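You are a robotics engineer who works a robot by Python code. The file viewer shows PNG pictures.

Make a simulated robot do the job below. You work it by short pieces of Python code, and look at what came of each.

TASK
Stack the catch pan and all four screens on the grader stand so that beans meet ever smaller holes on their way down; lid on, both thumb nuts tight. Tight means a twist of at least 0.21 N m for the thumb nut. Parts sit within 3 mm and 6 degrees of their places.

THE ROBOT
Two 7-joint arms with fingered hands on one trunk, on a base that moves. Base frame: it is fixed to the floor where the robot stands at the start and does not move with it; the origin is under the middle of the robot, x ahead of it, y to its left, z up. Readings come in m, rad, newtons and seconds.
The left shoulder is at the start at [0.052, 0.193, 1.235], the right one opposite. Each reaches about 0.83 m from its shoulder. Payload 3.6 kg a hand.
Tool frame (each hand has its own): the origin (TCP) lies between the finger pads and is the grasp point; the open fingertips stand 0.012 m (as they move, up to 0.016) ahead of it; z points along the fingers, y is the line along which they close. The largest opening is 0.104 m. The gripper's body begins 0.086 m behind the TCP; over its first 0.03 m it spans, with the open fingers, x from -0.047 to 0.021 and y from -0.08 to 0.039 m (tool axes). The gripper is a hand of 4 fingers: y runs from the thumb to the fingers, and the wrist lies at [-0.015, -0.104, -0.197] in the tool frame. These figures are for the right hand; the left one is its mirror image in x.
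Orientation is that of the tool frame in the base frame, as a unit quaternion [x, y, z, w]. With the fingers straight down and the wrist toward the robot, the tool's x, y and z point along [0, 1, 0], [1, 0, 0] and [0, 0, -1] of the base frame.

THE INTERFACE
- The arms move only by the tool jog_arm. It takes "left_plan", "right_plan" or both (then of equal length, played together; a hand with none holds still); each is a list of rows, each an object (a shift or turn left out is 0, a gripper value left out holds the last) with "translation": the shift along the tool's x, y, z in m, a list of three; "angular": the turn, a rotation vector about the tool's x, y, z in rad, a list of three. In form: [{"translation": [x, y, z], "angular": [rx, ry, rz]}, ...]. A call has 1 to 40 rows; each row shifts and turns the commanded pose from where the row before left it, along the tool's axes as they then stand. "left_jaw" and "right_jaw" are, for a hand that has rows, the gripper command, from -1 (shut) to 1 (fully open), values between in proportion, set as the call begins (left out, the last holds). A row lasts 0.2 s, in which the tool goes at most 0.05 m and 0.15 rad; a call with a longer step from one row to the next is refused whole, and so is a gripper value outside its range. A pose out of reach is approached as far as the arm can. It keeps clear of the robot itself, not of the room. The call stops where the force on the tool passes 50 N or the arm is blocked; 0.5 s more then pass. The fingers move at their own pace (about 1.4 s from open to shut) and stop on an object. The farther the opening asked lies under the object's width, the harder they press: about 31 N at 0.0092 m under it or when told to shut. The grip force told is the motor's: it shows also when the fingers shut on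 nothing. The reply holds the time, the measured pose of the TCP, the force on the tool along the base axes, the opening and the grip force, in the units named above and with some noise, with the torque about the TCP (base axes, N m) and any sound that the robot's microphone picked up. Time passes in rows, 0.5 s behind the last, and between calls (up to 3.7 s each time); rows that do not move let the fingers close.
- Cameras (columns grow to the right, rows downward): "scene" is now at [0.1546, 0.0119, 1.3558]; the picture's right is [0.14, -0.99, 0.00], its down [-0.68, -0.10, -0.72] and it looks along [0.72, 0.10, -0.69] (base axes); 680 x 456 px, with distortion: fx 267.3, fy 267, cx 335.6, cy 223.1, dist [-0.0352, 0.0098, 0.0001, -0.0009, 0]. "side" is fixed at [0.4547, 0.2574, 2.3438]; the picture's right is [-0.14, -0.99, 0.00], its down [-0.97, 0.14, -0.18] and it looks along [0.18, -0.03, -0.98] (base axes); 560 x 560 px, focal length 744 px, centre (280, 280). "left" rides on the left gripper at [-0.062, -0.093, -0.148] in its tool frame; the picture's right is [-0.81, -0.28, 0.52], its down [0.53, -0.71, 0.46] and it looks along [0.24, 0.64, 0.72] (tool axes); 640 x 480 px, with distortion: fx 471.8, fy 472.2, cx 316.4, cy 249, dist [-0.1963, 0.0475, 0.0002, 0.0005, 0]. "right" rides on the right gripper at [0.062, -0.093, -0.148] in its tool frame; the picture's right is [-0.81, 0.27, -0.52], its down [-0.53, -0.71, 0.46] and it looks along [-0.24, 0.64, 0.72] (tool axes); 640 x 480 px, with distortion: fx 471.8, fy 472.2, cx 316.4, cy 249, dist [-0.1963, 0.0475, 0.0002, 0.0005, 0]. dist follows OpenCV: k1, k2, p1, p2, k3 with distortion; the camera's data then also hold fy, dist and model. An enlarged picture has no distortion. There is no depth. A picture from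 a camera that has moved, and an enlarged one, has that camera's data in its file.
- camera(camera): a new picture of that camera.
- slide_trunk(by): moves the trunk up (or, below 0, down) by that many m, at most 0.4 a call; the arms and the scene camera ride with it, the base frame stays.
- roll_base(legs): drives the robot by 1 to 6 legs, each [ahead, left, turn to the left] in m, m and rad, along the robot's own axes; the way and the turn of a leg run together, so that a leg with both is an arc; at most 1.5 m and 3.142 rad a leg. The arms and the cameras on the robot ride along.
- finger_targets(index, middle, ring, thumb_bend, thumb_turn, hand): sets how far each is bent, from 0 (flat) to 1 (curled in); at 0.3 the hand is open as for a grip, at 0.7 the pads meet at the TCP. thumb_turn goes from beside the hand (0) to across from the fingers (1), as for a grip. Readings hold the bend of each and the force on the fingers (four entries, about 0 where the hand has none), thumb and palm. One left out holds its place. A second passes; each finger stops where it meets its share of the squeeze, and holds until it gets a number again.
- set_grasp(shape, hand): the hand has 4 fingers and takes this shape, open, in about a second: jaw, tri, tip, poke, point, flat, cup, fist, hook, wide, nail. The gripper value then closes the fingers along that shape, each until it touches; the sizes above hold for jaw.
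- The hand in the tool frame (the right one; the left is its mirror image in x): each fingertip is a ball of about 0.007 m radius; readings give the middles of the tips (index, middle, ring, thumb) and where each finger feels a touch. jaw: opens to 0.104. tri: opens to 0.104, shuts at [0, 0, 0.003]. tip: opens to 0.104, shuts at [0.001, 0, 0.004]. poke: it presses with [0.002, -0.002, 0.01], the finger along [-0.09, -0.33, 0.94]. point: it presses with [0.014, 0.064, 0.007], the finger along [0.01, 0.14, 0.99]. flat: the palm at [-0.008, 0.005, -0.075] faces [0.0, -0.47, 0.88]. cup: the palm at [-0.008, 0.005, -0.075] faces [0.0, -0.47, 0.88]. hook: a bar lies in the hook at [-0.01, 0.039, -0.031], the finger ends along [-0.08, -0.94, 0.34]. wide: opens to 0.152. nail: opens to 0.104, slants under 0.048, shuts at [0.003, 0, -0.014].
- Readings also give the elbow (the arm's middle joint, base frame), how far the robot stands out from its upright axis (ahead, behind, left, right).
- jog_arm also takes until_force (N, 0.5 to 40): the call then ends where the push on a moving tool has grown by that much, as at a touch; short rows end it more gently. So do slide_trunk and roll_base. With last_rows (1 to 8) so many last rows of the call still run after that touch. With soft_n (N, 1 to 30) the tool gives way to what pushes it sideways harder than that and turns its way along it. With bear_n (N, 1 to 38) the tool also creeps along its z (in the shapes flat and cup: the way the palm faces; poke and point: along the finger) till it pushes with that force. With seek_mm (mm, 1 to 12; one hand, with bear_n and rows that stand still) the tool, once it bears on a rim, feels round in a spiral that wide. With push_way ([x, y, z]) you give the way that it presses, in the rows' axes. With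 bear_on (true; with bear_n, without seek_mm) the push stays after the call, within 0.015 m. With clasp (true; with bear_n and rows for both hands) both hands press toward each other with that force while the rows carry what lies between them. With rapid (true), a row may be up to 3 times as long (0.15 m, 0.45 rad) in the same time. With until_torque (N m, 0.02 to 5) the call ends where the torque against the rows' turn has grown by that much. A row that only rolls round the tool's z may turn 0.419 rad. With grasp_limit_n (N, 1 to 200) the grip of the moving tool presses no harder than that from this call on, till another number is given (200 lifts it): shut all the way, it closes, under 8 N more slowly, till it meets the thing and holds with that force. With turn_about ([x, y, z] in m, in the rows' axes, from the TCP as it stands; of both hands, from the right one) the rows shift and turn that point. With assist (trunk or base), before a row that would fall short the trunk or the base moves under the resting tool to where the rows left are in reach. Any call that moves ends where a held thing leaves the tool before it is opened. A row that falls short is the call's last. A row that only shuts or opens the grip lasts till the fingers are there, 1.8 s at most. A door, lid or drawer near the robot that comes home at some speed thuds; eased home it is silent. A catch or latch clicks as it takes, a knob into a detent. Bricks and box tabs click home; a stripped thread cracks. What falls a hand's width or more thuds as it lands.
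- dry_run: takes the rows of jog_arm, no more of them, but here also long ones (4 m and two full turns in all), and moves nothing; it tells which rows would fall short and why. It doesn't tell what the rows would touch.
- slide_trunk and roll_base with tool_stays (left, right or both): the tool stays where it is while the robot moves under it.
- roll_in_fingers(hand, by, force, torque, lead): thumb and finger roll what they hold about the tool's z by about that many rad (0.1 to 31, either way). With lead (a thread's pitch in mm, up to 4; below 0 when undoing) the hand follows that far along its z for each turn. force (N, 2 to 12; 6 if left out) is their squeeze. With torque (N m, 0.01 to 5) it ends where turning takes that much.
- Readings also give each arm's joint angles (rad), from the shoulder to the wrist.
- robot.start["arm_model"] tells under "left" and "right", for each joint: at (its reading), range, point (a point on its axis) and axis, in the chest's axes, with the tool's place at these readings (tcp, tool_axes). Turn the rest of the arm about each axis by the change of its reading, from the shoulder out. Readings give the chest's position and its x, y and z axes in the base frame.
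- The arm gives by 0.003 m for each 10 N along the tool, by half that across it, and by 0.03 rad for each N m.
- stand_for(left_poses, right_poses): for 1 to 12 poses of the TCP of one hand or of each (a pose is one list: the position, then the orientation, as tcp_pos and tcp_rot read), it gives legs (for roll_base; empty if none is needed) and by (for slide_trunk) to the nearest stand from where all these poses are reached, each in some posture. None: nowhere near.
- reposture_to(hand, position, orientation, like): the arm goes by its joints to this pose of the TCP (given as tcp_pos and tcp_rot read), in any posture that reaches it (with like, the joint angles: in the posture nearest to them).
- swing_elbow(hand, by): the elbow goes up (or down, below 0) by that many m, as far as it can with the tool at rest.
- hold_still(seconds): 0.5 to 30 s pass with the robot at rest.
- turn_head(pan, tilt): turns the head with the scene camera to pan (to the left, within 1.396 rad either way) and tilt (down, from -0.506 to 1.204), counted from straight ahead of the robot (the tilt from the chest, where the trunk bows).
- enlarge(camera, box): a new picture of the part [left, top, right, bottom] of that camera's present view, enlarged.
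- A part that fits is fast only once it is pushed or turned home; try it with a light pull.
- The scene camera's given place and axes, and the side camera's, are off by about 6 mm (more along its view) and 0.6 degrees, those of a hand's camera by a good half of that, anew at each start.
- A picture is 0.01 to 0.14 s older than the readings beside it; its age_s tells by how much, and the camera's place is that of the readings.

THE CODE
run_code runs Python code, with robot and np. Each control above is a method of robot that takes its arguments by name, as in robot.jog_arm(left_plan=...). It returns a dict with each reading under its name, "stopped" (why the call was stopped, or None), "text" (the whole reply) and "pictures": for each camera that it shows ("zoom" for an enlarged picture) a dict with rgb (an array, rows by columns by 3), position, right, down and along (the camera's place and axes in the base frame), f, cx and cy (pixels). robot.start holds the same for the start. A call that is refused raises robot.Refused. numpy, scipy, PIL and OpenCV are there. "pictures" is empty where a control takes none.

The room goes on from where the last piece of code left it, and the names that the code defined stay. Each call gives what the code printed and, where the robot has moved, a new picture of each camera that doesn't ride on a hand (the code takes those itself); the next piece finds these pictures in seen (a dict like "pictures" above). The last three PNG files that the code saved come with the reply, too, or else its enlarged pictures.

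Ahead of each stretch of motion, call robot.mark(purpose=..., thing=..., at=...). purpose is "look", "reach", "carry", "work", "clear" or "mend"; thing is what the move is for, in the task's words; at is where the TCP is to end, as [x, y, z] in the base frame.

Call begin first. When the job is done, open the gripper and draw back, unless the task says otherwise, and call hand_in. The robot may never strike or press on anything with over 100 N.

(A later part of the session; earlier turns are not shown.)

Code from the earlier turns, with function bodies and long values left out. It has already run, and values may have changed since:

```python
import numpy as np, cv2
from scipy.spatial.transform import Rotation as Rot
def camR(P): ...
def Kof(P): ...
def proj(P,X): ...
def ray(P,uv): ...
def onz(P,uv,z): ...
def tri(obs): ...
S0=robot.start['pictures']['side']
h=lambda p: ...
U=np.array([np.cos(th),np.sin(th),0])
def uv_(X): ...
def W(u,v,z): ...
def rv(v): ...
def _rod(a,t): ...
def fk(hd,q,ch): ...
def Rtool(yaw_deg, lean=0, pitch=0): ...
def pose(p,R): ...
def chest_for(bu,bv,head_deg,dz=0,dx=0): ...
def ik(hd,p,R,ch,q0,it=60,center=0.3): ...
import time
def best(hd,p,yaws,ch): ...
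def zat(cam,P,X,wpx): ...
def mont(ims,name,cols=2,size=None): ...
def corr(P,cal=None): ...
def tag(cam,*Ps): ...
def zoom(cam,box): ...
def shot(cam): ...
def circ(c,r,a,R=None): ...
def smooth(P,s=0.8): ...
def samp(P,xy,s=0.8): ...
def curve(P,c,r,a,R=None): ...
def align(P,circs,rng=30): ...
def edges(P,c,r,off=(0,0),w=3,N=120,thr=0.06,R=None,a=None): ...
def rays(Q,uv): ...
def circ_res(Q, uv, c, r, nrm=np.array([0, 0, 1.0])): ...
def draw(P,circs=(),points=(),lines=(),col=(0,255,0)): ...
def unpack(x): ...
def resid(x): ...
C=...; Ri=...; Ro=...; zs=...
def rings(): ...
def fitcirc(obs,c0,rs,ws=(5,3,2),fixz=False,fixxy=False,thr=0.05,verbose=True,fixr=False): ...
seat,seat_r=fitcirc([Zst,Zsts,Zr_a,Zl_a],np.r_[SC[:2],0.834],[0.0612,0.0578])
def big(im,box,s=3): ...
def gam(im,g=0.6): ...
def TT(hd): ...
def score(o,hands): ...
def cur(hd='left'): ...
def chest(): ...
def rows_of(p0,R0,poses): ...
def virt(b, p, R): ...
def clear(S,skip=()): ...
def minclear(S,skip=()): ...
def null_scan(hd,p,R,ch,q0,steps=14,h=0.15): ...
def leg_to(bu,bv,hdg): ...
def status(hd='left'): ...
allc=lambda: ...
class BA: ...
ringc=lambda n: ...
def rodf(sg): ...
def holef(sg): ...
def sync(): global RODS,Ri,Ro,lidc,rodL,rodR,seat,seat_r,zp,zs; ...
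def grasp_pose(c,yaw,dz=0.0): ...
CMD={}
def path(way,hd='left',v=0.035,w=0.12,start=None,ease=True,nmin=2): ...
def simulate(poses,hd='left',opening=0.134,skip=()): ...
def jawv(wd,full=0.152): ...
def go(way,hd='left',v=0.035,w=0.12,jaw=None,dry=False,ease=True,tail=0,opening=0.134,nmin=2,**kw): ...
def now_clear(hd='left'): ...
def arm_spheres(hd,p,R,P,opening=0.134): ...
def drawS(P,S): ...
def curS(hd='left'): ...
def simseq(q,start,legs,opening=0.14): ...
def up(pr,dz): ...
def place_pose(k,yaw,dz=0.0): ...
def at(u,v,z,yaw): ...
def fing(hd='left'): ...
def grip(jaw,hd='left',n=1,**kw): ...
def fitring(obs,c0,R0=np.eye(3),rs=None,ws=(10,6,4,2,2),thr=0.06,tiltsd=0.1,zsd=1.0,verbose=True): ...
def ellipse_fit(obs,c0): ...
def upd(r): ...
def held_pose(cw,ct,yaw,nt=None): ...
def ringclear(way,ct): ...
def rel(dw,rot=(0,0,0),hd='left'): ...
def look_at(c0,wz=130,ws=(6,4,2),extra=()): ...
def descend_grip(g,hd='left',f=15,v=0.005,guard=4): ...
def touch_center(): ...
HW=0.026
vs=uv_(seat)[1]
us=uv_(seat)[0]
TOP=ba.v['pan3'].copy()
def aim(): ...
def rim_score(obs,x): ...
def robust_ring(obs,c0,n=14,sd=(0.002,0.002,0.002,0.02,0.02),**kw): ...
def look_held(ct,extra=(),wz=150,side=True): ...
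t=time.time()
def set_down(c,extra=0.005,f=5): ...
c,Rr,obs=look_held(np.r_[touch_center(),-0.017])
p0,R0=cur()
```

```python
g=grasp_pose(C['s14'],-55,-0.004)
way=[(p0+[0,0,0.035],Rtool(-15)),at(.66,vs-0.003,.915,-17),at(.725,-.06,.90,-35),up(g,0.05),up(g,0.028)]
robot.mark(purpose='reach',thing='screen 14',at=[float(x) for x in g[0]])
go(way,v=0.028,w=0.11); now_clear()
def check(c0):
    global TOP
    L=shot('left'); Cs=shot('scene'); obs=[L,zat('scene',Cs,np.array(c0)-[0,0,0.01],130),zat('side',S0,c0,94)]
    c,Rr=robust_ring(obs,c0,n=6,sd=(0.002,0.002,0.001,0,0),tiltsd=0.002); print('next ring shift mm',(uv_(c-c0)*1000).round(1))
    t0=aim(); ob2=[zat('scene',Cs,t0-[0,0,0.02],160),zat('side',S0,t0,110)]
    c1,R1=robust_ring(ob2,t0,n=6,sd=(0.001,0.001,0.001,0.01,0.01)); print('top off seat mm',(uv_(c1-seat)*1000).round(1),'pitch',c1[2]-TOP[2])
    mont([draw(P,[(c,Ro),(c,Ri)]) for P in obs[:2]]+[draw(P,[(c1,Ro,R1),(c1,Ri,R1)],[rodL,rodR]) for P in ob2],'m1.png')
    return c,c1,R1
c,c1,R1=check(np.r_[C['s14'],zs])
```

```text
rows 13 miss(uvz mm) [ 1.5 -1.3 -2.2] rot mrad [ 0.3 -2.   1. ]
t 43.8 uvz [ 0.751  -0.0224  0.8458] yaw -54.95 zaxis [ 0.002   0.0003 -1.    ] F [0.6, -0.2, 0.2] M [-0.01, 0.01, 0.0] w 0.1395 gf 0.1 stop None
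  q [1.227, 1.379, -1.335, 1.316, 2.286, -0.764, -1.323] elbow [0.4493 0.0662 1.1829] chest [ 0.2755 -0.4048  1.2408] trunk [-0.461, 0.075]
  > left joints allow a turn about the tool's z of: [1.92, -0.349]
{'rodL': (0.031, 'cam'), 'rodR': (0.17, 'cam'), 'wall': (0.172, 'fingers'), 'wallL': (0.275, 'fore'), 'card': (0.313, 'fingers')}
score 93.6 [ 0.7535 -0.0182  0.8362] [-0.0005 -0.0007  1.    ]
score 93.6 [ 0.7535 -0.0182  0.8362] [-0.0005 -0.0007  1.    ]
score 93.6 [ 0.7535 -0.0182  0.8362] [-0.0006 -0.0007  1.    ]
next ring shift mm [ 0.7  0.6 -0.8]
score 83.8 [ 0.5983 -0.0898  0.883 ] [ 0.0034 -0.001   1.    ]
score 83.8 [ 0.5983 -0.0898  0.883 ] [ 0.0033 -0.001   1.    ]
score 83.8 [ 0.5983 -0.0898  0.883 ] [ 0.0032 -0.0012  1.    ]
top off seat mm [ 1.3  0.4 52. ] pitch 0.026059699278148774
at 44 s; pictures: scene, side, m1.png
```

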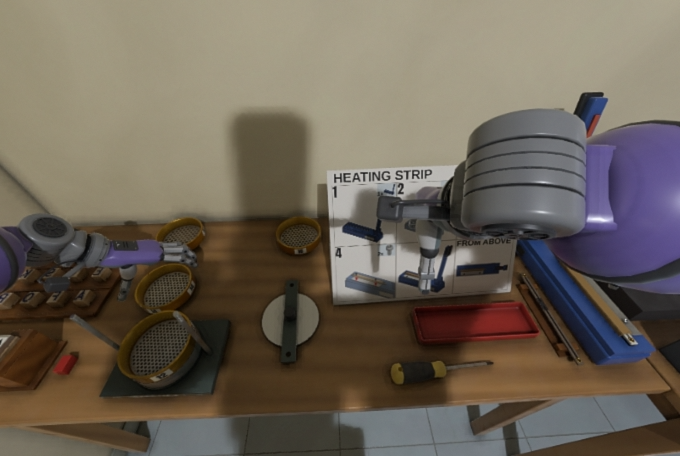

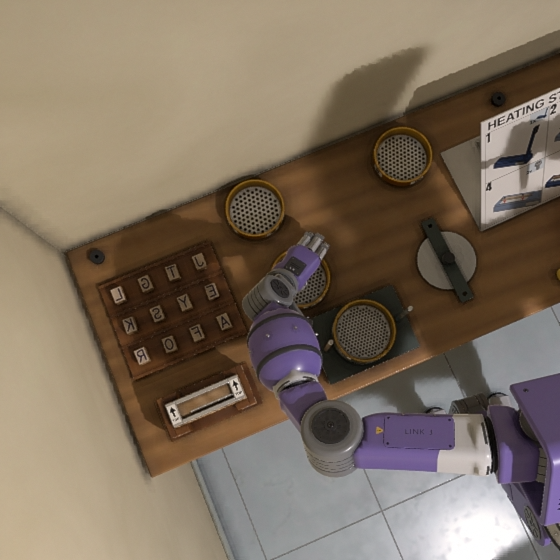

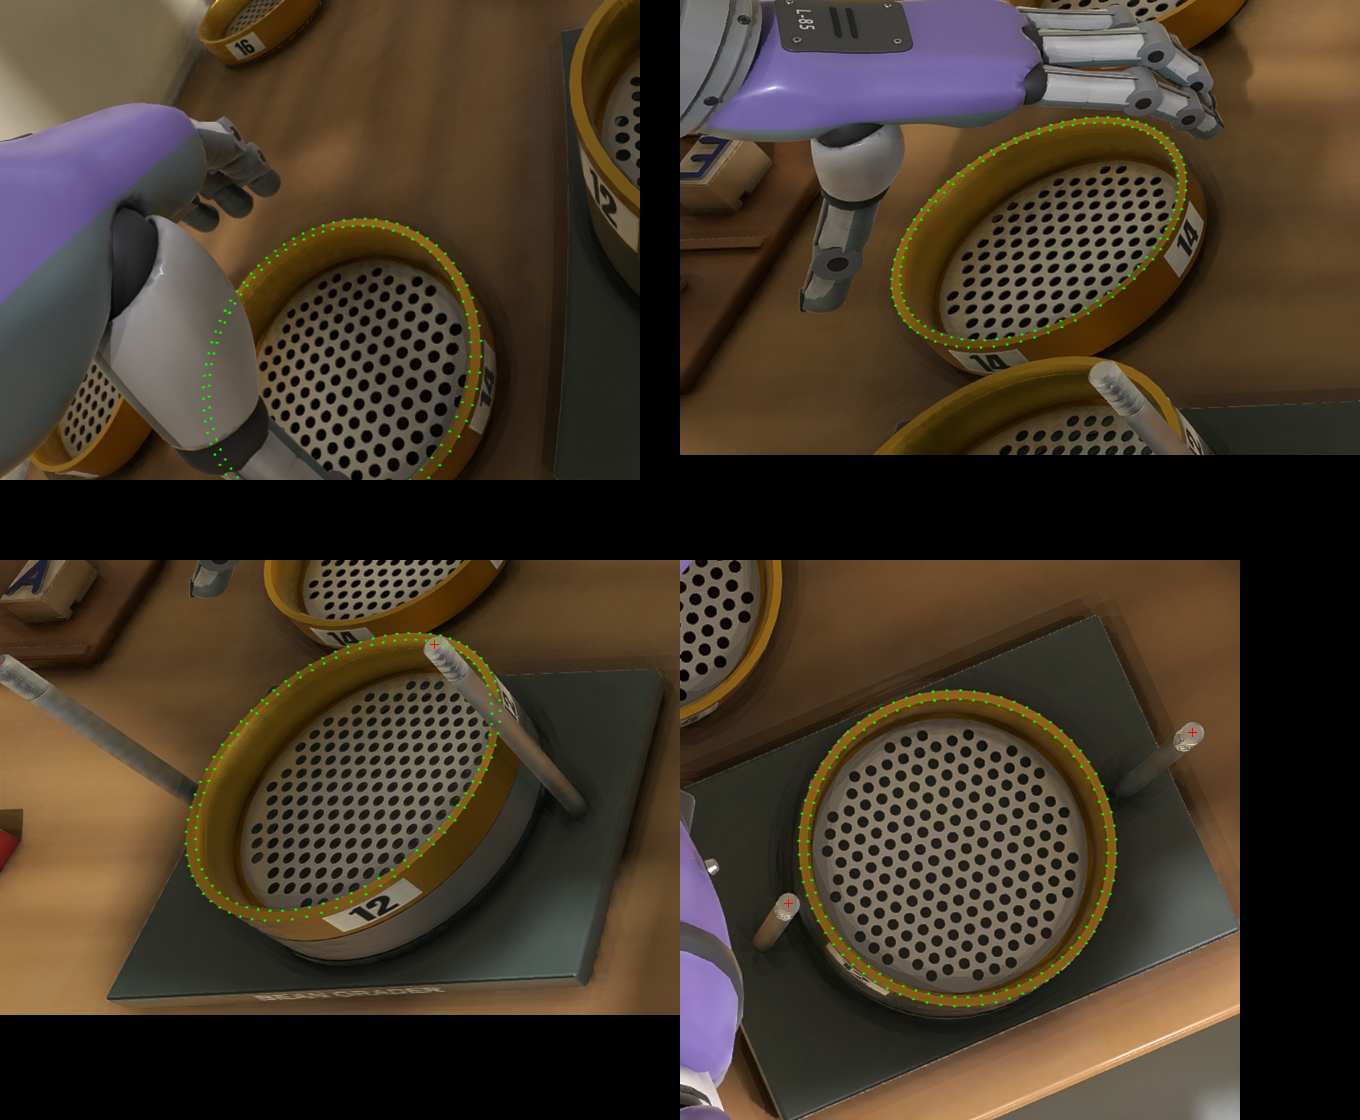

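```python
TOP=c1.copy()
def aim(): 
    t=TOP+[0,0,HW]; t[:2]=0.3*TOP[:2]+0.7*seat[:2]; return t
g=grasp_pose(c,-55,-0.004)
ok=descend_grip(g)
if ok:
    p0,R0=cur(); CMD['left']=None; ct=np.r_[touch_center()+[-0.001,-0.001],-(zs-p0[2])+0.001]; print(ct)
    hov=held_pose(aim()+[0,0,0.015],ct,-22); zc=TOP[2]+0.056
    way=[(p0+[0,0,0.035],Rtool(-55)),held_pose(W(.745,-.05,zc-0.015),ct,-42),held_pose(W(.695,vs+0.004,zc),ct,-25),held_pose(W(.635,vs,zc-0.003),ct,-22),hov]
    ringclear(way,ct); go(way,v=0.022,w=0.1,dry=True,opening=0.12)
    for p,R in path(way,v=0.022,w=0.1)[0]:
        cc=uv_(p+R@ct); print('gap to stack %.3f  foot above rim %.3f'%(np.hypot(cc[0]-us,cc[1]-vs)-2*Ro,cc[2]-0.032-TOP[2]))
```

```text
rows 6 miss(uvz mm) [0.4 1.4 3.1] rot mrad [ 0.3 -2.   1. ]
t 45.3 uvz [ 0.7506 -0.0191  0.8231] yaw -54.95 zaxis [ 0.002   0.0003 -1.    ] F [0.5, -1.2, 0.1] M [0.01, 0.02, 0.01] w 0.1395 gf 0.1 stop None
  q [1.234, 1.332, -1.403, 1.246, 2.36, -0.737, -1.407] elbow [0.4565 0.0636 1.1739] chest [ 0.2752 -0.4047  1.2413] trunk [-0.461, 0.075]
  > left joints allow a turn about the tool's z of: [1.047, -0.349]
t 46.6 uvz [ 0.7503 -0.0186  0.823 ] yaw -54.95 zaxis [ 0.0016  0.0023 -1.    ] F [-1.4, 0.8, 1.3] M [0.0, 0.02, 0.0] w 0.1208 gf 15.3 stop None
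  q [1.234, 1.332, -1.403, 1.244, 2.358, -0.737, -1.408] elbow [0.4565 0.0636 1.1739] chest [ 0.2751 -0.4048  1.2413] trunk [-0.461, 0.075]
{'left_bend': [0.27, 0.27, 0.29, 0.02, 0.98], 'left_finger forces': [4.8, 2.8, 1.0, 0.1, 9.6, 0.0], 'left_fingertips': [[-0.0061, 0.0646, -0.0019], [0.0112, 0.0657, -0.0002], [0.0267, 0.062, 0.0002], [-0.0005, -0.0683, -0.0034]], 'left_touch': [[-0.0064, 0.0593, -0.0101], [0.0102, 0.0605, -0.0006], [0.026, 0.0558, -0.0033], [-0.0004, -0.062, -0.0087]]}
  > left joints allow a turn about the tool's z of: [1.047, -0.349]
[ 0.0027 -0.0017 -0.013 ]
ring-rod clearance 0.0144
14 rows; every row is in reach
sim: err 0.0000 margin 0.15 clear (0.030518894915498165, 'rodL', 'cam', array([ 0.7503, -0.0186,  0.8309])) elbow end [0.3093 0.0922 1.2733]
gap to stack 0.048  foot above rim -0.071
gap to stack 0.049  foot above rim -0.055
gap to stack 0.048  foot above rim -0.034
gap to stack 0.042  foot above rim -0.013
gap to stack 0.034  foot above rim 0.004
gap to stack 0.025  foot above rim 0.013
gap to stack 0.006  foot above rim 0.020
gap to stack -0.015  foot above rim 0.023
gap to stack -0.035  foot above rim 0.024
gap to stack -0.057  foot above rim 0.023
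gap to stack -0.079  foot above rim 0.022
gap to stack -0.100  foot above rim 0.018
gap to stack -0.116  foot above rim 0.012
gap to stack -0.123  foot above rim 0.009
at 47 s; pictures: scene, side
```

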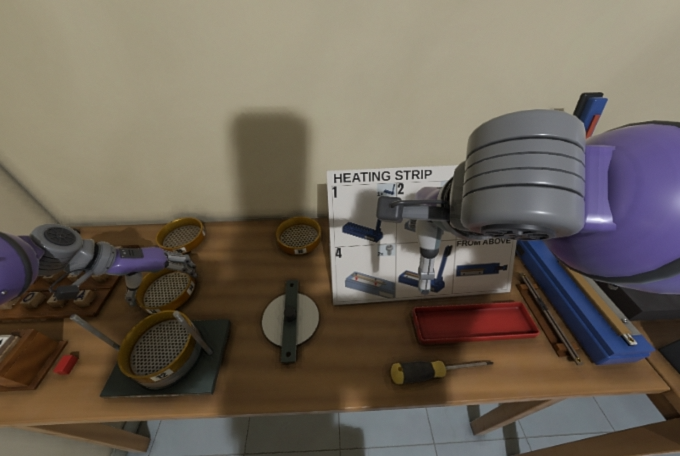

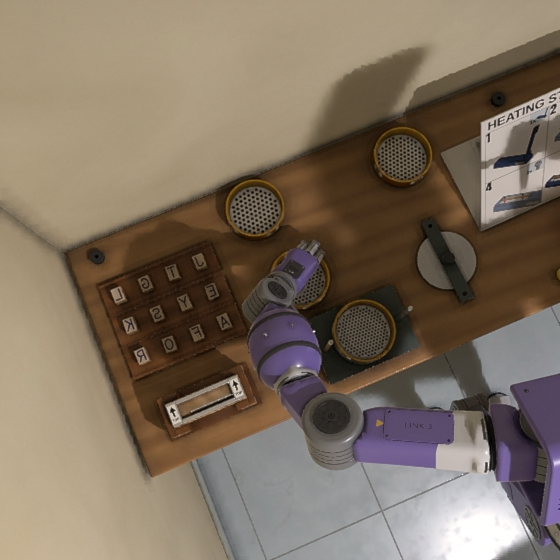

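```python
robot.mark(purpose='carry',thing='screen 14',at=[float(x) for x in hov[0]-[0,0,0.015]])
go(way,v=0.022,w=0.1); now_clear(); fing(); print('touch centre',touch_center())
c,Rr,obs=look_held(np.r_[touch_center(),ct[2]]); print('to aim',(uv_(aim()-c)*1000).round(1))
```

```text
rows 14 miss(uvz mm) [-1.1 -0.9 -0.6] rot mrad [-7.2  5.4 -3.8]
t 49.9 uvz [ 0.597  -0.0941  0.9104] yaw -22.22 zaxis [-0.0054 -0.0071 -1.    ] F [0.7, 0.2, -1.6] M [-0.02, -0.03, 0.01] w 0.1165 gf 15.1 stop None
  q [1.4, 1.922, -1.693, 2.365, 0.738, -0.417, 0.702] elbow [0.3118 0.0927 1.2724] chest [ 0.2754 -0.4047  1.241 ] trunk [-0.461, 0.075]
  > left joints allow a turn about the tool's z of: [0.175, -0.524]
{'rodL': (0.038, 'palm'), 'rodR': (0.045, 'palm'), 'wall': (0.32, 'fingers'), 'wallL': (0.279, 'upper'), 'card': (0.286, 'fingers')}
{'left_bend': [0.28, 0.27, 0.29, 0.11, 0.97], 'left_finger forces': [8.8, 5.4, 3.5, 0.1, 17.2, 0.1], 'left_fingertips': [[-0.0063, 0.0648, -0.0013], [0.0114, 0.0642, 0.0014], [0.0284, 0.0614, 0.0007], [-0.0002, -0.0676, -0.0018]], 'left_touch': [[-0.0065, 0.0594, -0.0081], [0.0102, 0.0603, 0.001], [0.0258, 0.0561, -0.0016], [-0.0008, -0.0621, -0.0084]]}
touch centre [ 0.0038 -0.0007]
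score 86.4 [ 0.598  -0.0916  0.9228] [0.0014 0.0017 1.    ]
score 86.4 [ 0.598  -0.0916  0.9228] [0.0014 0.0018 1.    ]
score 86.3 [ 0.598  -0.0916  0.9228] [0.0016 0.0012 1.    ]
in tool [ 0.0026 -0.     -0.0124]  off seat mm [ 0.9 -1.3 91.8]
to aim [ -0.6   1.5 -13.8]
at 50 s; pictures: scene, side, m1.png
```

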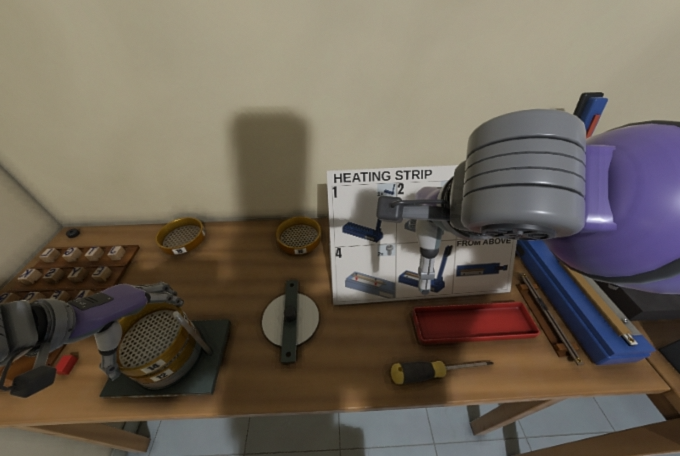

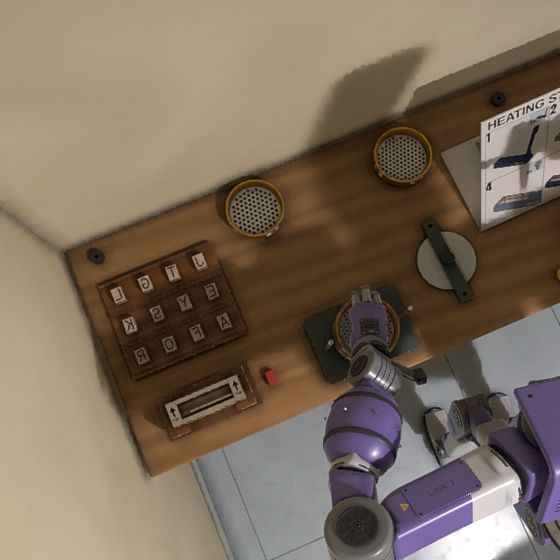

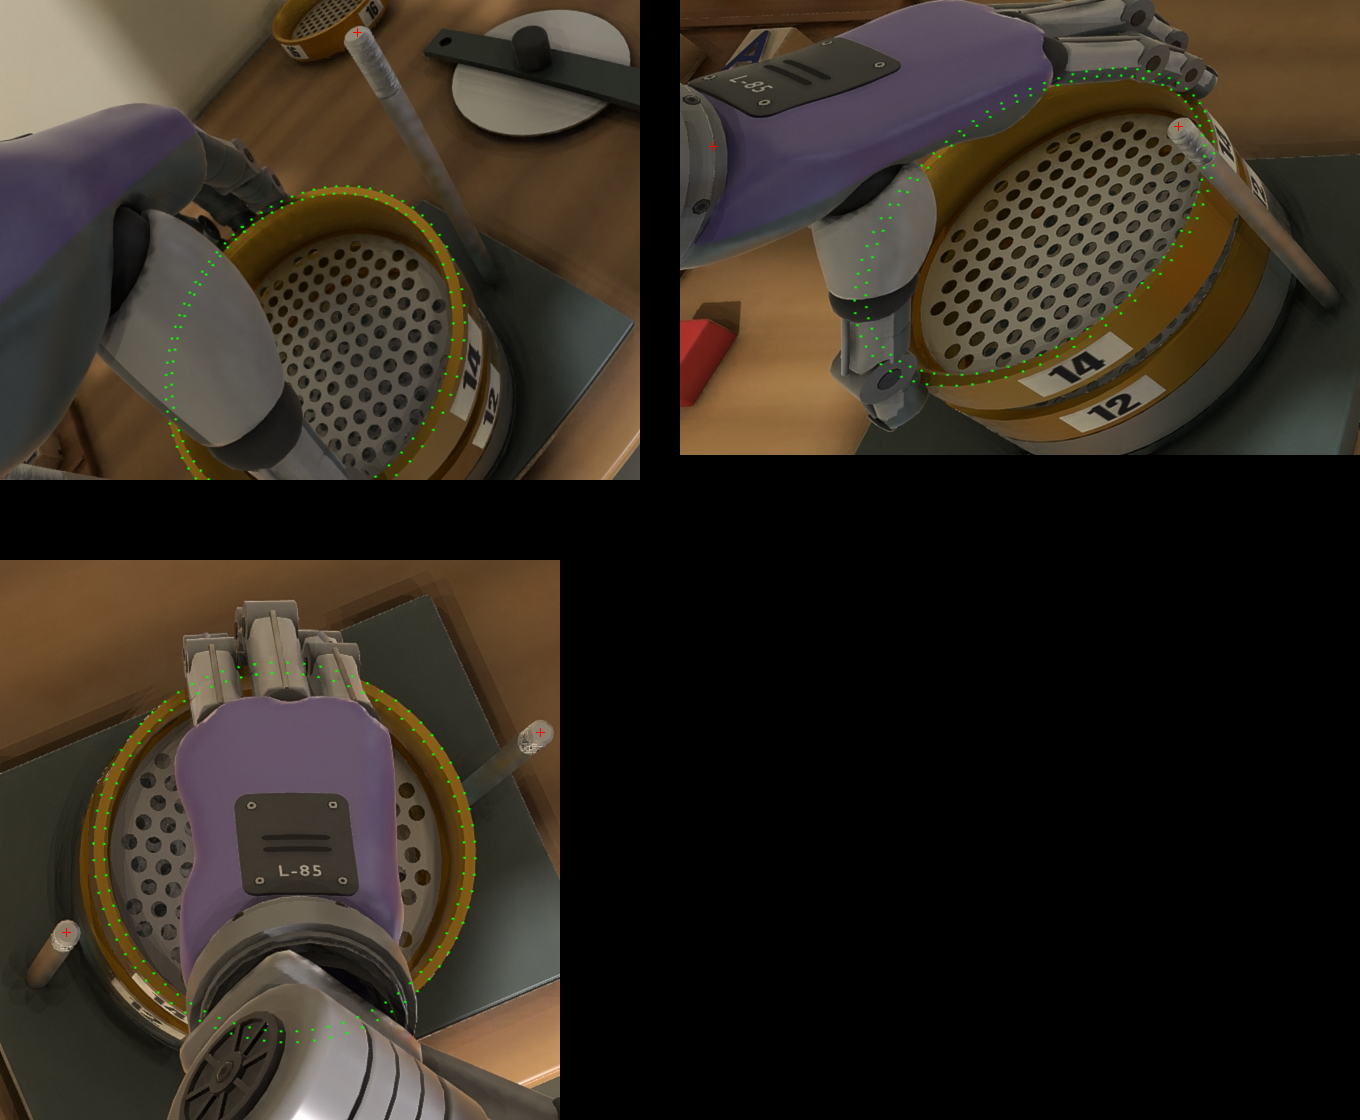

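```python
e=set_down(c)
if abs(e)<0.0028:
    robot.mark(purpose='clear',thing='screen 14',at=[float(x) for x in cur()[0]+[0,0,0.04]])
    r=grip(jawv(0.139)); CMD['left']=None; p0,R0=cur()
    for yaw in (-58,-50,25):
        g=grasp_pose(C['s16'],yaw,-0.004)
        way=[(p0+[0,0,0.033],Rtool(-22)),at(.67,vs-0.003,.937,-22),at(.78,-.17,.925,(yaw-22)/2),up(at(.89,-.31,g[0][2],yaw),0.055),up(g,0.028)]
        print(yaw); go(way+[g],dry=True,opening=0.139)
```

```text
rows 7 miss(uvz mm) [-1.5 -2.5  3.2] rot mrad [-7.1  5.4 -2.3]
t 52.0 uvz [ 0.596  -0.0943  0.8955] yaw -22.13 zaxis [-0.0054 -0.0071 -1.    ] F [0.1, -0.4, -0.2] M [0.02, 0.09, -0.01] w 0.1165 gf 15.2 stop stopped in row 7 (left hand): the force on the tool changed by as much as was asked; the commanded pose now lies on the row's line, as far along as the tool got
  q [1.422, 1.892, -1.756, 2.337, 0.658, -0.405, 0.757] elbow [0.3155 0.0957 1.2647] chest [ 0.2752 -0.4048  1.241 ] trunk [-0.461, 0.075]
  > left joints allow a turn about the tool's z of: [0.175, -0.698]
  > stopped in row 7 (left hand): the force on the tool changed by as much as was asked; the commanded pose now lies on the row's line, as far along as the tool got
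sank 14.9 of 13.8
{'left_bend': [0.28, 0.27, 0.29, 0.11, 0.97], 'left_finger forces': [9.0, 5.4, 3.6, 0.1, 17.4, 0.0], 'left_fingertips': [[-0.0059, 0.0636, -0.0009], [0.0114, 0.0642, 0.0014], [0.0284, 0.0614, 0.0007], [0.0, -0.0674, -0.0026]], 'left_touch': [[-0.0063, 0.0596, -0.0075], [0.0103, 0.0592, 0.001], [0.0255, 0.0568, -0.0019], [0.0006, -0.0622, -0.0084]]}
t 53.5 uvz [ 0.596  -0.0945  0.8953] yaw -22.13 zaxis [-0.0036 -0.0063 -1.    ] F [0.1, 0.1, 0.4] M [-0.01, 0.02, 0.02] w 0.1393 gf 0.0 stop None
  q [1.424, 1.892, -1.759, 2.337, 0.651, -0.401, 0.761] elbow [0.3115 0.0917 1.265 ] chest [ 0.2753 -0.4048  1.2411] trunk [-0.461, 0.075]
{'left_bend': [0.2, 0.2, 0.18, 0.0, 1.0], 'left_finger forces': [0.0, 0.1, 0.0, 0.1, 0.0, 0.0], 'left_fingertips': [[-0.0058, 0.0753, -0.0086], [0.0107, 0.0767, -0.0078], [0.028, 0.0768, -0.0123], [-0.0004, -0.0773, -0.0089]]}
  > left joints allow a turn about the tool's z of: [0.175, -0.698]
-58
17 rows; every row is in reach
sim: err 0.0000 margin 0.12 clear (0.016340382091078694, 'wall', 'fingers', array([ 0.9091, -0.3268,  0.8322])) elbow end [ 0.6018 -0.1488  1.1013]
-50
17 rows; every row is in reach
sim: err 0.0000 margin 0.12 clear (0.009932224070292381, 'wall', 'fingers', array([ 0.9094, -0.3272,  0.8323])) elbow end [ 0.5968 -0.1333  1.1   ]
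25
17 rows; every row is in reach
sim: err 0.0000 margin 0.12 clear (-0.023676676349007407, 'card', 'cam', array([ 0.8901, -0.3101,  0.875 ])) elbow end [ 0.6039 -0.1746  1.0948]
at 54 s; pictures: scene, side
```

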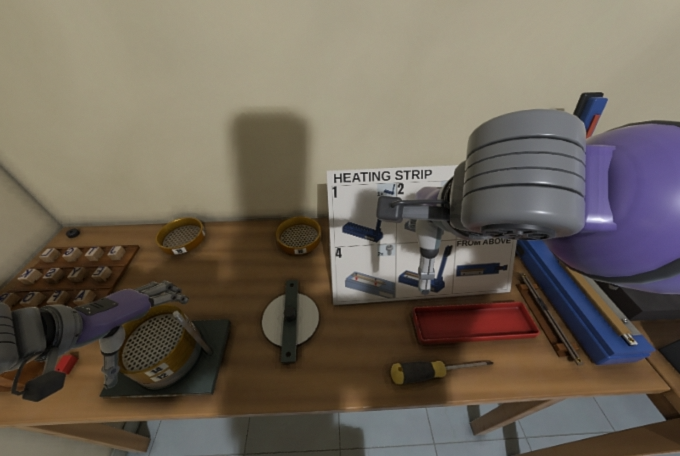

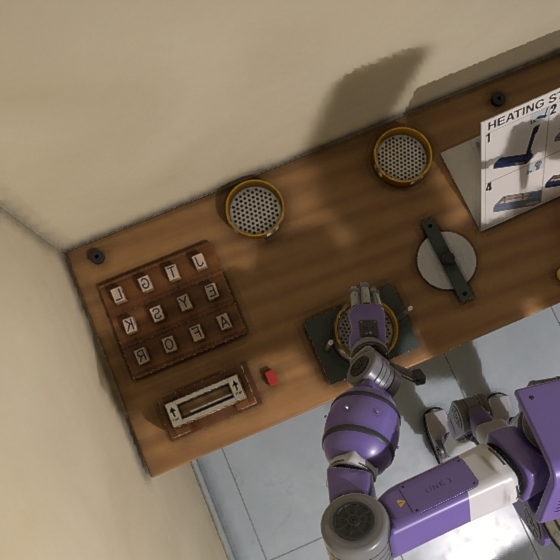

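```python
yaw=-58; g=grasp_pose(C['s16'],yaw,-0.003)
way=[(p0+[0,0,0.033],Rtool(-22)),at(.67,vs-0.003,.937,-22),at(.78,-.17,.925,(yaw-22)/2),up(at(.89,-.31,g[0][2],yaw),0.055),up(g,0.028)]
robot.mark(purpose='reach',thing='screen 16',at=[float(x) for x in g[0]])
go(way,v=0.03,w=0.11); now_clear()
c,c1,R1=check(np.r_[C['s16'],zs])
```

```text
rows 18 miss(uvz mm) [ 0.6 -0.1  0.2] rot mrad [ 2.3 -1.7 -2.1]
t 57.6 uvz [ 0.9097 -0.3269  0.8492] yaw -58.12 zaxis [ 0.0017  0.0023 -1.    ] F [-0.1, 0.7, 0.5] M [0.01, 0.05, 0.02] w 0.1387 gf 0.1 stop None
  q [1.468, 0.517, -1.204, 0.836, 1.621, -0.862, -0.763] elbow [ 0.6039 -0.1331  1.1104] chest [ 0.2749 -0.4047  1.2418] trunk [-0.461, 0.075]
  > left joints allow a turn about the tool's z of: [0.175, -2.094]
{'rodL': (0.121, 'upper'), 'rodR': (0.077, 'upper'), 'wall': (0.016, 'fingers'), 'wallL': (0.504, 'upper'), 'card': (0.103, 'cam')}
score 88.1 [ 0.9124 -0.3247  0.8371] [ 0.0003 -0.001   1.    ]
score 88.1 [ 0.9124 -0.3247  0.8371] [ 0.0003 -0.001   1.    ]
score 88.1 [ 0.9124 -0.3247  0.8371] [ 0.0004 -0.001   1.    ]
next ring shift mm [-0.1 -0.   0.1]
score 78.3 [ 0.5974 -0.0906  0.9089] [0.0002 0.0016 1.    ]
score 78.3 [ 0.5974 -0.0906  0.909 ] [0.0003 0.0016 1.    ]
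score 78.3 [ 0.5974 -0.0906  0.9089] [0.0003 0.0016 1.    ]
top off seat mm [ 0.4 -0.4 78. ] pitch 0.02591996509957062
at 58 s; pictures: scene, side, m1.png
```

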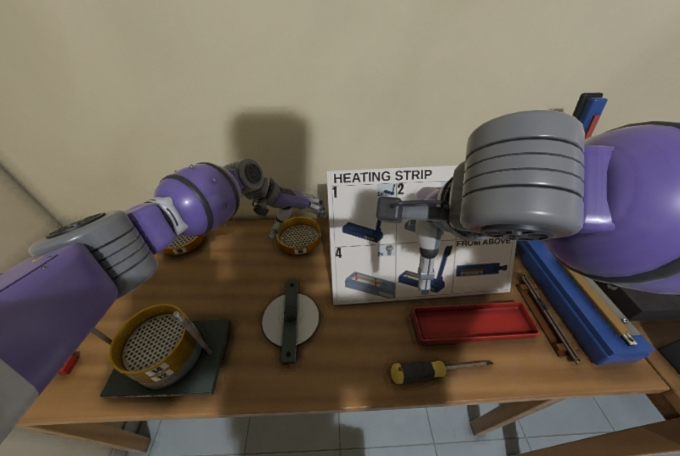

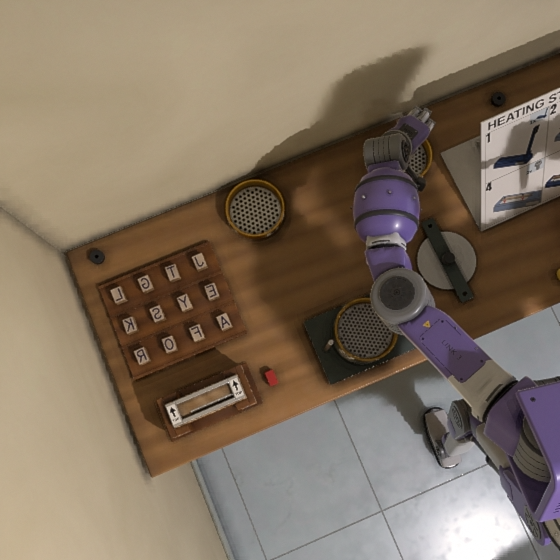

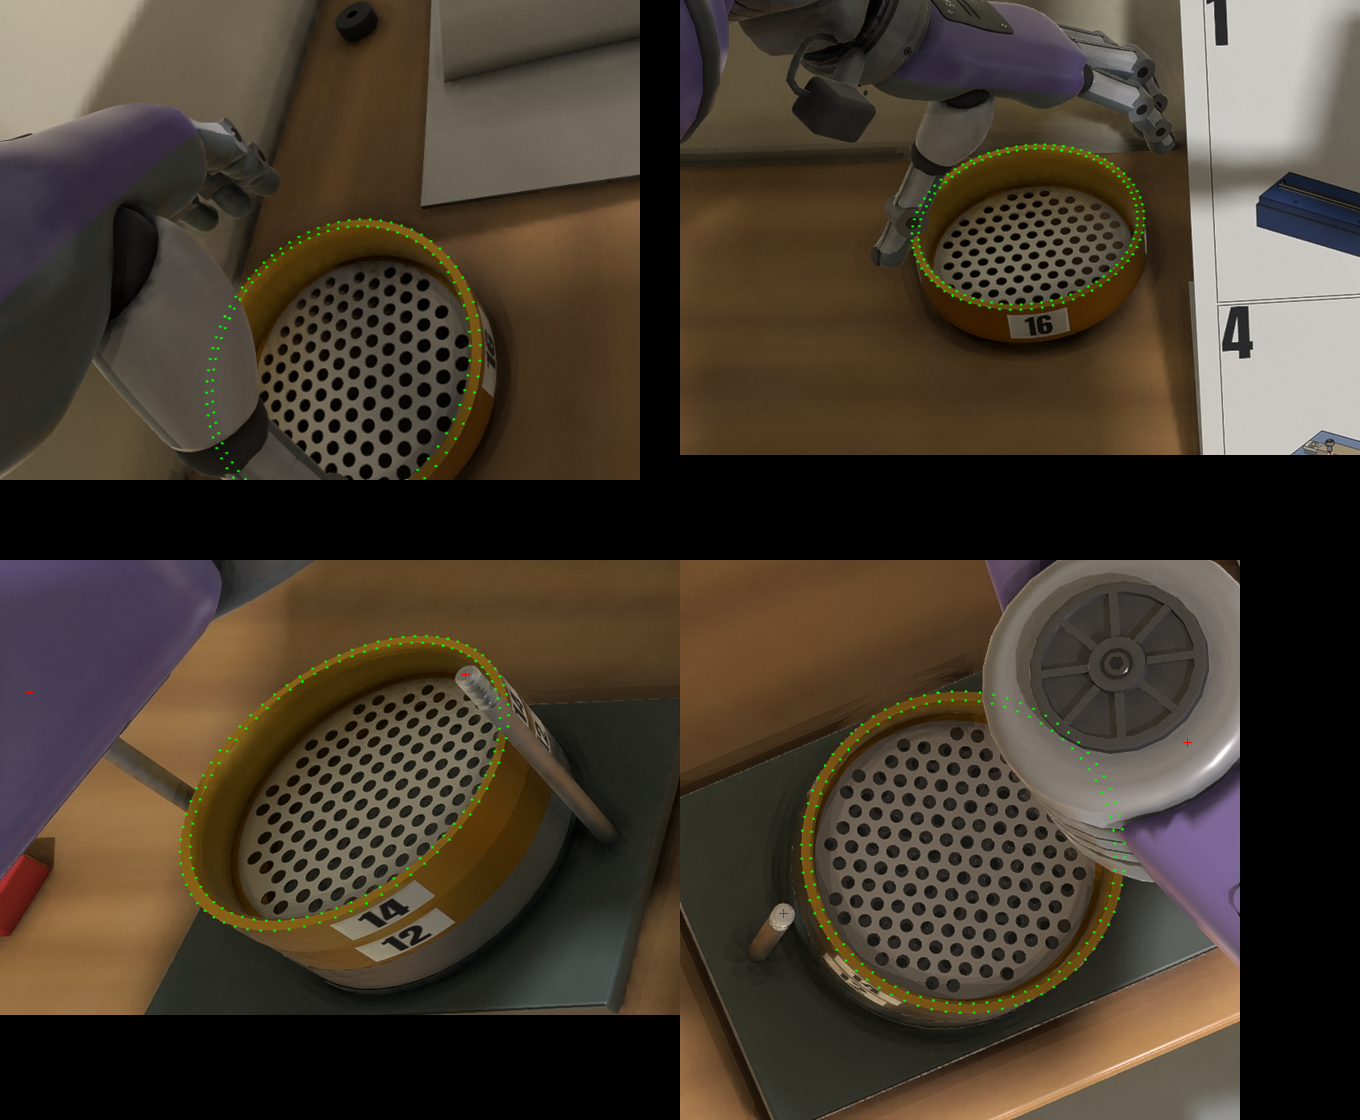

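```python
Lnut=shot('left'); ZnR=zoom('left',[290,0,430,105]); Zstrut=zoom('left',[240,0,640,300])
TOP=c1.copy()
g=grasp_pose(c,-58,-0.003)
ok=descend_grip(g)
def stackgaps(way,ct,**kw):
    m=1
    for p,R in path(way,**kw)[0][:-3]:
        cc=uv_(p+R@ct); m=min(m,max(np.hypot(cc[0]-us,cc[1]-vs)-2*Ro,cc[2]-0.032-TOP[2]))
    print('stack clearance %.3f'%m); return m
if ok:
    p0,R0=cur(); CMD['left']=None; ct=np.r_[touch_center()+[-0.001,-0.0005],-(zs-p0[2])+0.001]; print(ct)
    hov=held_pose(aim()+[0,0,0.015],ct,-30); zc=TOP[2]+0.054
    way=[(p0+[0,0,0.03]-0.004*U,Rtool(-58)),held_pose(W(.86,-.255,zc-0.035),ct,-50),held_pose(W(.72,vs-0.01,zc),ct,-32),held_pose(W(.635,vs,zc-0.002),ct,-30),hov]
    ringclear(way,ct); stackgaps(way,ct,v=0.025); go(way,v=0.025,w=0.1,dry=True,opening=0.12)
mont([ZnR['rgb'],Zstrut['rgb']],'m1.png')
```

```text
rows 6 miss(uvz mm) [-0.1  0.4  0.2] rot mrad [ 2.3 -1.7 -2.1]
t 59.1 uvz [ 0.909  -0.3264  0.8212] yaw -58.12 zaxis [ 0.0017  0.0023 -1.    ] F [0.7, -0.5, 0.0] M [0.0, -0.05, 0.02] w 0.1387 gf 0.0 stop None
  q [1.429, 0.466, -1.176, 0.735, 1.639, -0.836, -0.855] elbow [ 0.6017 -0.1479  1.0995] chest [ 0.275  -0.4048  1.2418] trunk [-0.461, 0.075]
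  > left joints allow a turn about the tool's z of: [0.175, -0.175]
t 60.9 uvz [ 0.9082 -0.3256  0.8224] yaw -58.23 zaxis [-0.0009  0.0059 -1.    ] F [-0.3, 0.9, 3.8] M [0.06, 0.12, -0.06] w 0.116 gf 15.2 stop None
  q [1.431, 0.466, -1.178, 0.733, 1.639, -0.84, -0.853] elbow [ 0.6006 -0.144   1.0977] chest [ 0.2755 -0.4041  1.2416] trunk [-0.461, 0.075]
{'left_bend': [0.27, 0.27, 0.3, 0.09, 0.97], 'left_finger forces': [10.3, 4.3, 2.8, 0.0, 18.3, 0.1], 'left_fingertips': [[-0.0056, 0.0655, -0.0001], [0.0111, 0.0648, 0.0012], [0.0279, 0.0596, 0.0008], [0.0005, -0.0677, -0.0033]], 'left_touch': [[-0.0057, 0.0591, -0.0101], [0.0111, 0.06, 0.0015], [0.0262, 0.0557, 0.0003], [0.0002, -0.0617, -0.0089]]}
  > left joints allow a turn about the tool's z of: [0.175, -0.175]
[ 0.0031 -0.0014 -0.0136]
ring-rod clearance 0.0144
stack clearance 0.021
21 rows; every row is in reach
sim: err 0.0000 margin 0.16 clear (0.021898048045401526, 'wall', 'fingers', array([ 0.9074, -0.3256,  0.8316])) elbow end [0.3067 0.0886 1.2984]
at 61 s; pictures: scene, side, m1.png
```

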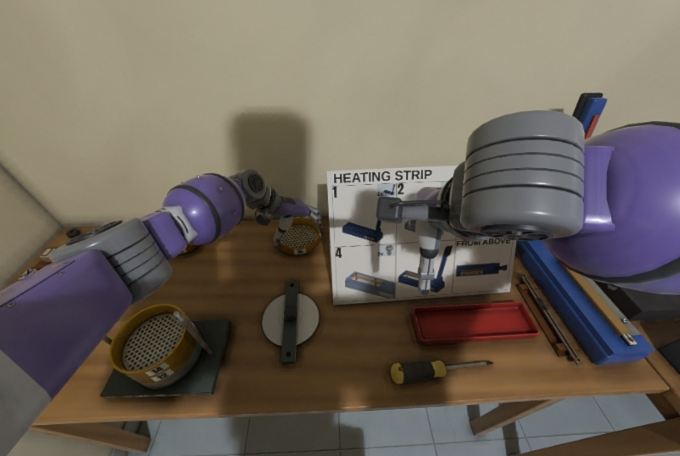

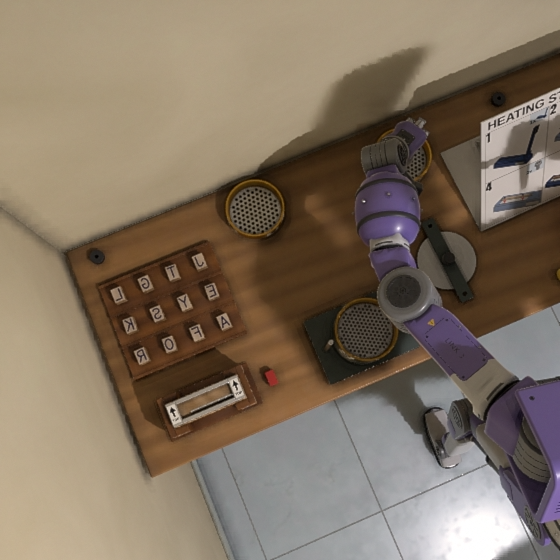

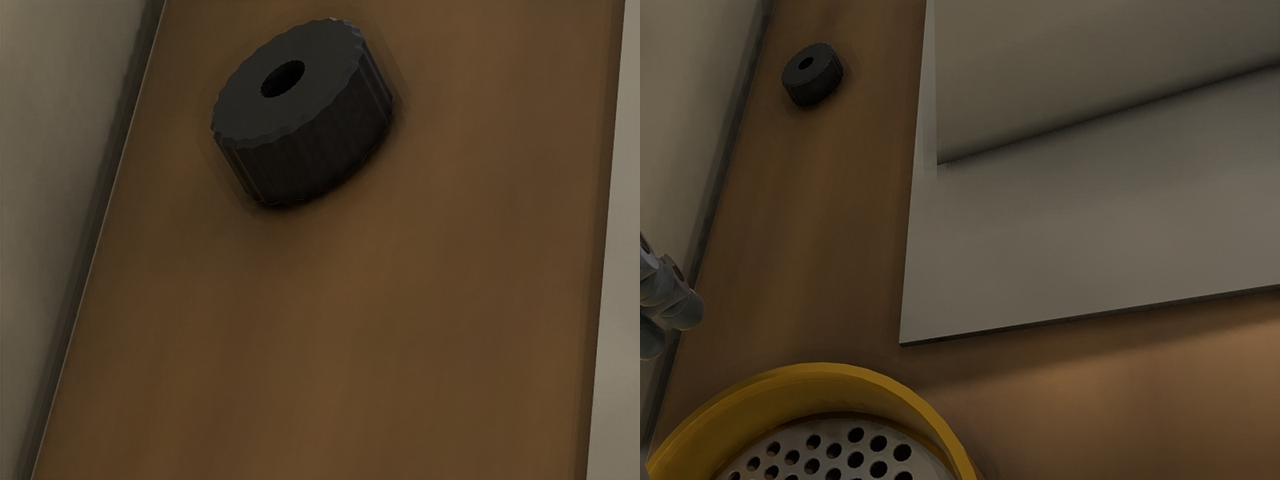

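```python
robot.mark(purpose='carry',thing='screen 16',at=[float(x) for x in hov[0]-[0,0,0.015]])
go(way,v=0.025,w=0.1); now_clear(); fing(); print('touch centre',touch_center())
c,Rr,obs=look_held(np.r_[touch_center(),ct[2]]); print('to aim',(uv_(aim()-c)*1000).round(1))
```

```text
rows 21 miss(uvz mm) [-2.5 -1.5 -3.5] rot mrad [-3.4  2.9  2.4]
t 65.5 uvz [ 0.5943 -0.0952  0.9328] yaw -29.86 zaxis [-0.0029 -0.0034 -1.    ] F [-0.4, -0.1, -2.4] M [-0.06, -0.03, 0.05] w 0.1159 gf 15.2 stop None
  q [1.293, 1.967, -1.534, 2.356, 1.127, -0.363, 0.276] elbow [0.3066 0.0898 1.2946] chest [ 0.2758 -0.4039  1.2418] trunk [-0.461, 0.075]
  > left joints allow a turn about the tool's z of: [0.0, 0.0]
{'rodL': (0.053, 'palm'), 'rodR': (0.038, 'fingers'), 'wall': (0.324, 'fingers'), 'wallL': (0.281, 'upper'), 'card': (0.284, 'fingers')}
{'left_bend': [0.28, 0.27, 0.3, 0.11, 0.97], 'left_finger forces': [12.0, 5.3, 3.3, 0.0, 20.3, 0.0], 'left_fingertips': [[-0.0056, 0.0655, -0.0001], [0.0107, 0.0634, 0.0013], [0.0279, 0.0596, 0.0008], [0.0003, -0.0665, -0.002]], 'left_touch': [[-0.005, 0.0592, -0.0085], [0.0112, 0.0597, 0.0006], [0.0264, 0.0559, -0.0005], [0.0006, -0.0617, -0.0077]]}
touch centre [ 0.0046 -0.0009]
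score 72.2 [ 0.5966 -0.0912  0.9457] [0.0134 0.0077 0.9999]
score 72.1 [ 0.5966 -0.0912  0.9454] [0.0151 0.0125 0.9998]
score 71.8 [ 0.5966 -0.0912  0.9458] [0.012  0.0066 0.9999]
in tool [ 0.0045 -0.     -0.0129]  off seat mm [ -0.4  -0.9 114.7]
to aim [  0.5   0.8 -10.8]
at 66 s; pictures: scene, side, m1.png
```

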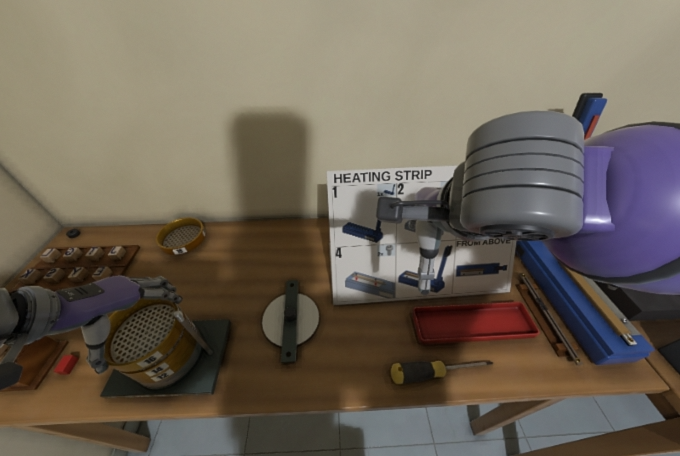

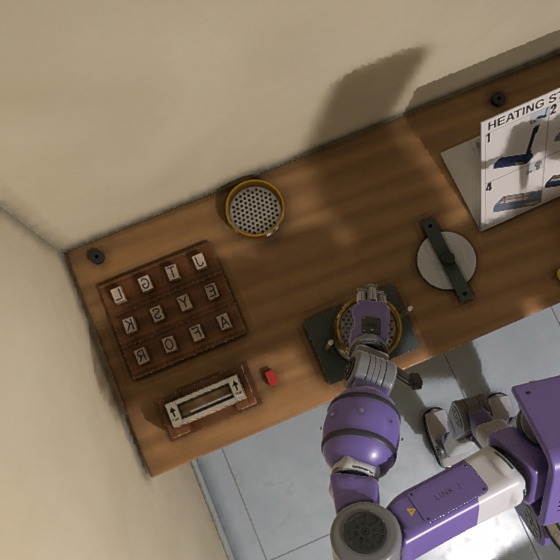

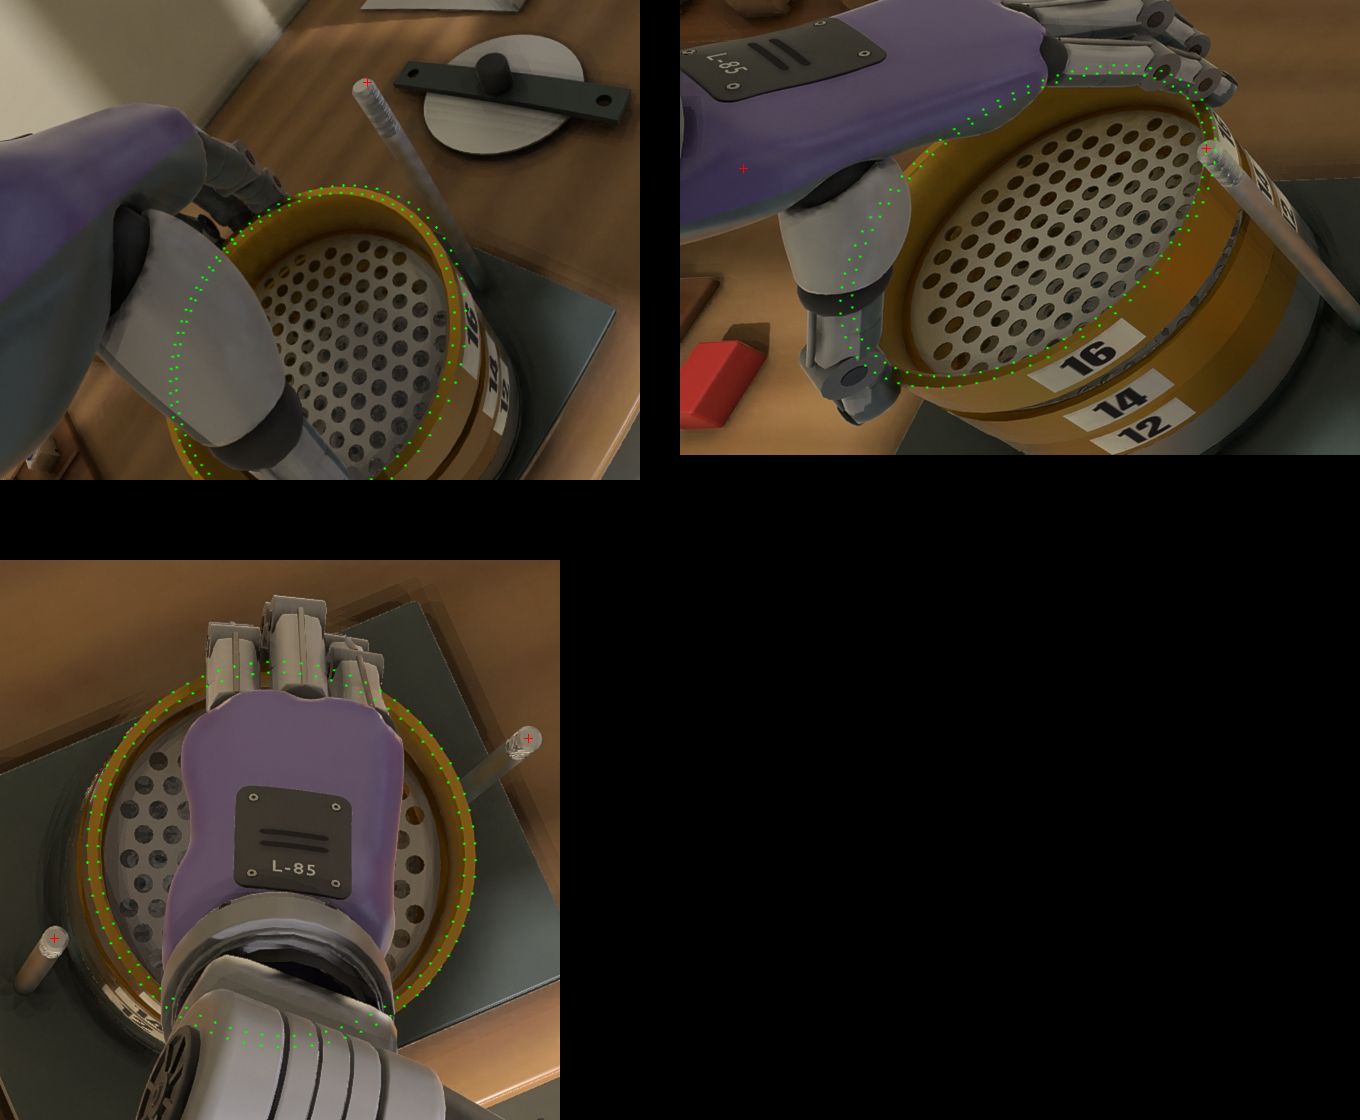

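```python
e=set_down(c)
if abs(e)<0.0028:
    robot.mark(purpose='clear',thing='screen 16',at=[float(x) for x in cur()[0]+[0,0,0.04]])
    r=grip(jawv(0.139)); CMD['left']=None; p0,R0=cur()
    for yaw in (50,58):
        g=grasp_pose(C['s18'],yaw,-0.003)
        way=[(p0+[0,0,0.03],Rtool(-30)),at(.67,vs-0.003,.958,-26),at(.78,-.05,.94,10),up(at(.895,0.002,g[0][2],yaw-4),0.055),up(g,0.028)]
        print(yaw); go(way+[g],dry=True,opening=0.139)
```

```text
rows 6 miss(uvz mm) [-0.5 -1.5  2. ] rot mrad [-1.8 -0.8  2.4]
t 67.3 uvz [ 0.5968 -0.0944  0.9226] yaw -29.86 zaxis [ 0.0008 -0.0018 -1.    ] F [-0.4, -1.2, -1.7] M [0.05, 0.01, -0.04] w 0.1154 gf 15.3 stop stopped in row 6 (left hand): the force on the tool changed by as much as was asked; the commanded pose now lies on the row's line, as far along as the tool got
  q [1.304, 1.943, -1.578, 2.335, 1.056, -0.344, 0.321] elbow [0.3098 0.0886 1.2865] chest [ 0.2756 -0.404   1.2418] trunk [-0.462, 0.074]
  > left joints allow a turn about the tool's z of: [0.0, -0.524]
  > stopped in row 6 (left hand): the force on the tool changed by as much as was asked; the commanded pose now lies on the row's line, as far along as the tool got
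sank 10.2 of 10.8
{'left_bend': [0.28, 0.27, 0.3, 0.1, 0.97], 'left_finger forces': [11.8, 5.3, 3.6, 0.1, 20.3, 0.0], 'left_fingertips': [[-0.0055, 0.0633, -0.0008], [0.0107, 0.0634, 0.0013], [0.0271, 0.0596, -0.0015], [-0.0002, -0.0675, -0.0018]], 'left_touch': [[-0.0054, 0.0589, -0.0091], [0.0116, 0.059, 0.0019], [0.0261, 0.0558, -0.0002], [-0.0003, -0.0616, -0.0081]]}
t 68.8 uvz [ 0.5969 -0.0943  0.9226] yaw -29.70 zaxis [ 0.0034 -0.0029 -1.    ] F [-0.2, 0.8, -0.1] M [0.0, 0.01, 0.04] w 0.1395 gf 0.1 stop None
  q [1.306, 1.944, -1.58, 2.335, 1.052, -0.34, 0.323] elbow [0.3098 0.0886 1.2865] chest [ 0.2756 -0.404   1.2419] trunk [-0.462, 0.074]
{'left_bend': [0.2, 0.2, 0.18, 0.0, 1.0], 'left_finger forces': [0.0, 0.0, 0.0, 0.0, 0.0, 0.0], 'left_fingertips': [[-0.0059, 0.0762, -0.0085], [0.0103, 0.0754, -0.0069], [0.0281, 0.0767, -0.0113], [0.0006, -0.077, -0.0086]]}
  > left joints allow a turn about the tool's z of: [0.0, -0.524]
50
18 rows; every row is in reach
sim: err 0.0000 margin 0.14 clear (0.0083476531370631, 'wall', 'fingers', array([0.9294, 0.008 , 0.834 ])) elbow end [ 0.579  -0.0733  1.1171]
58
19 rows; every row is in reach
sim: err 0.0000 margin 0.14 clear (0.01580038501920978, 'wall', 'fingers', array([0.9297, 0.0085, 0.8341])) elbow end [ 0.5907 -0.0961  1.117 ]
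at 69 s; pictures: scene, side
```

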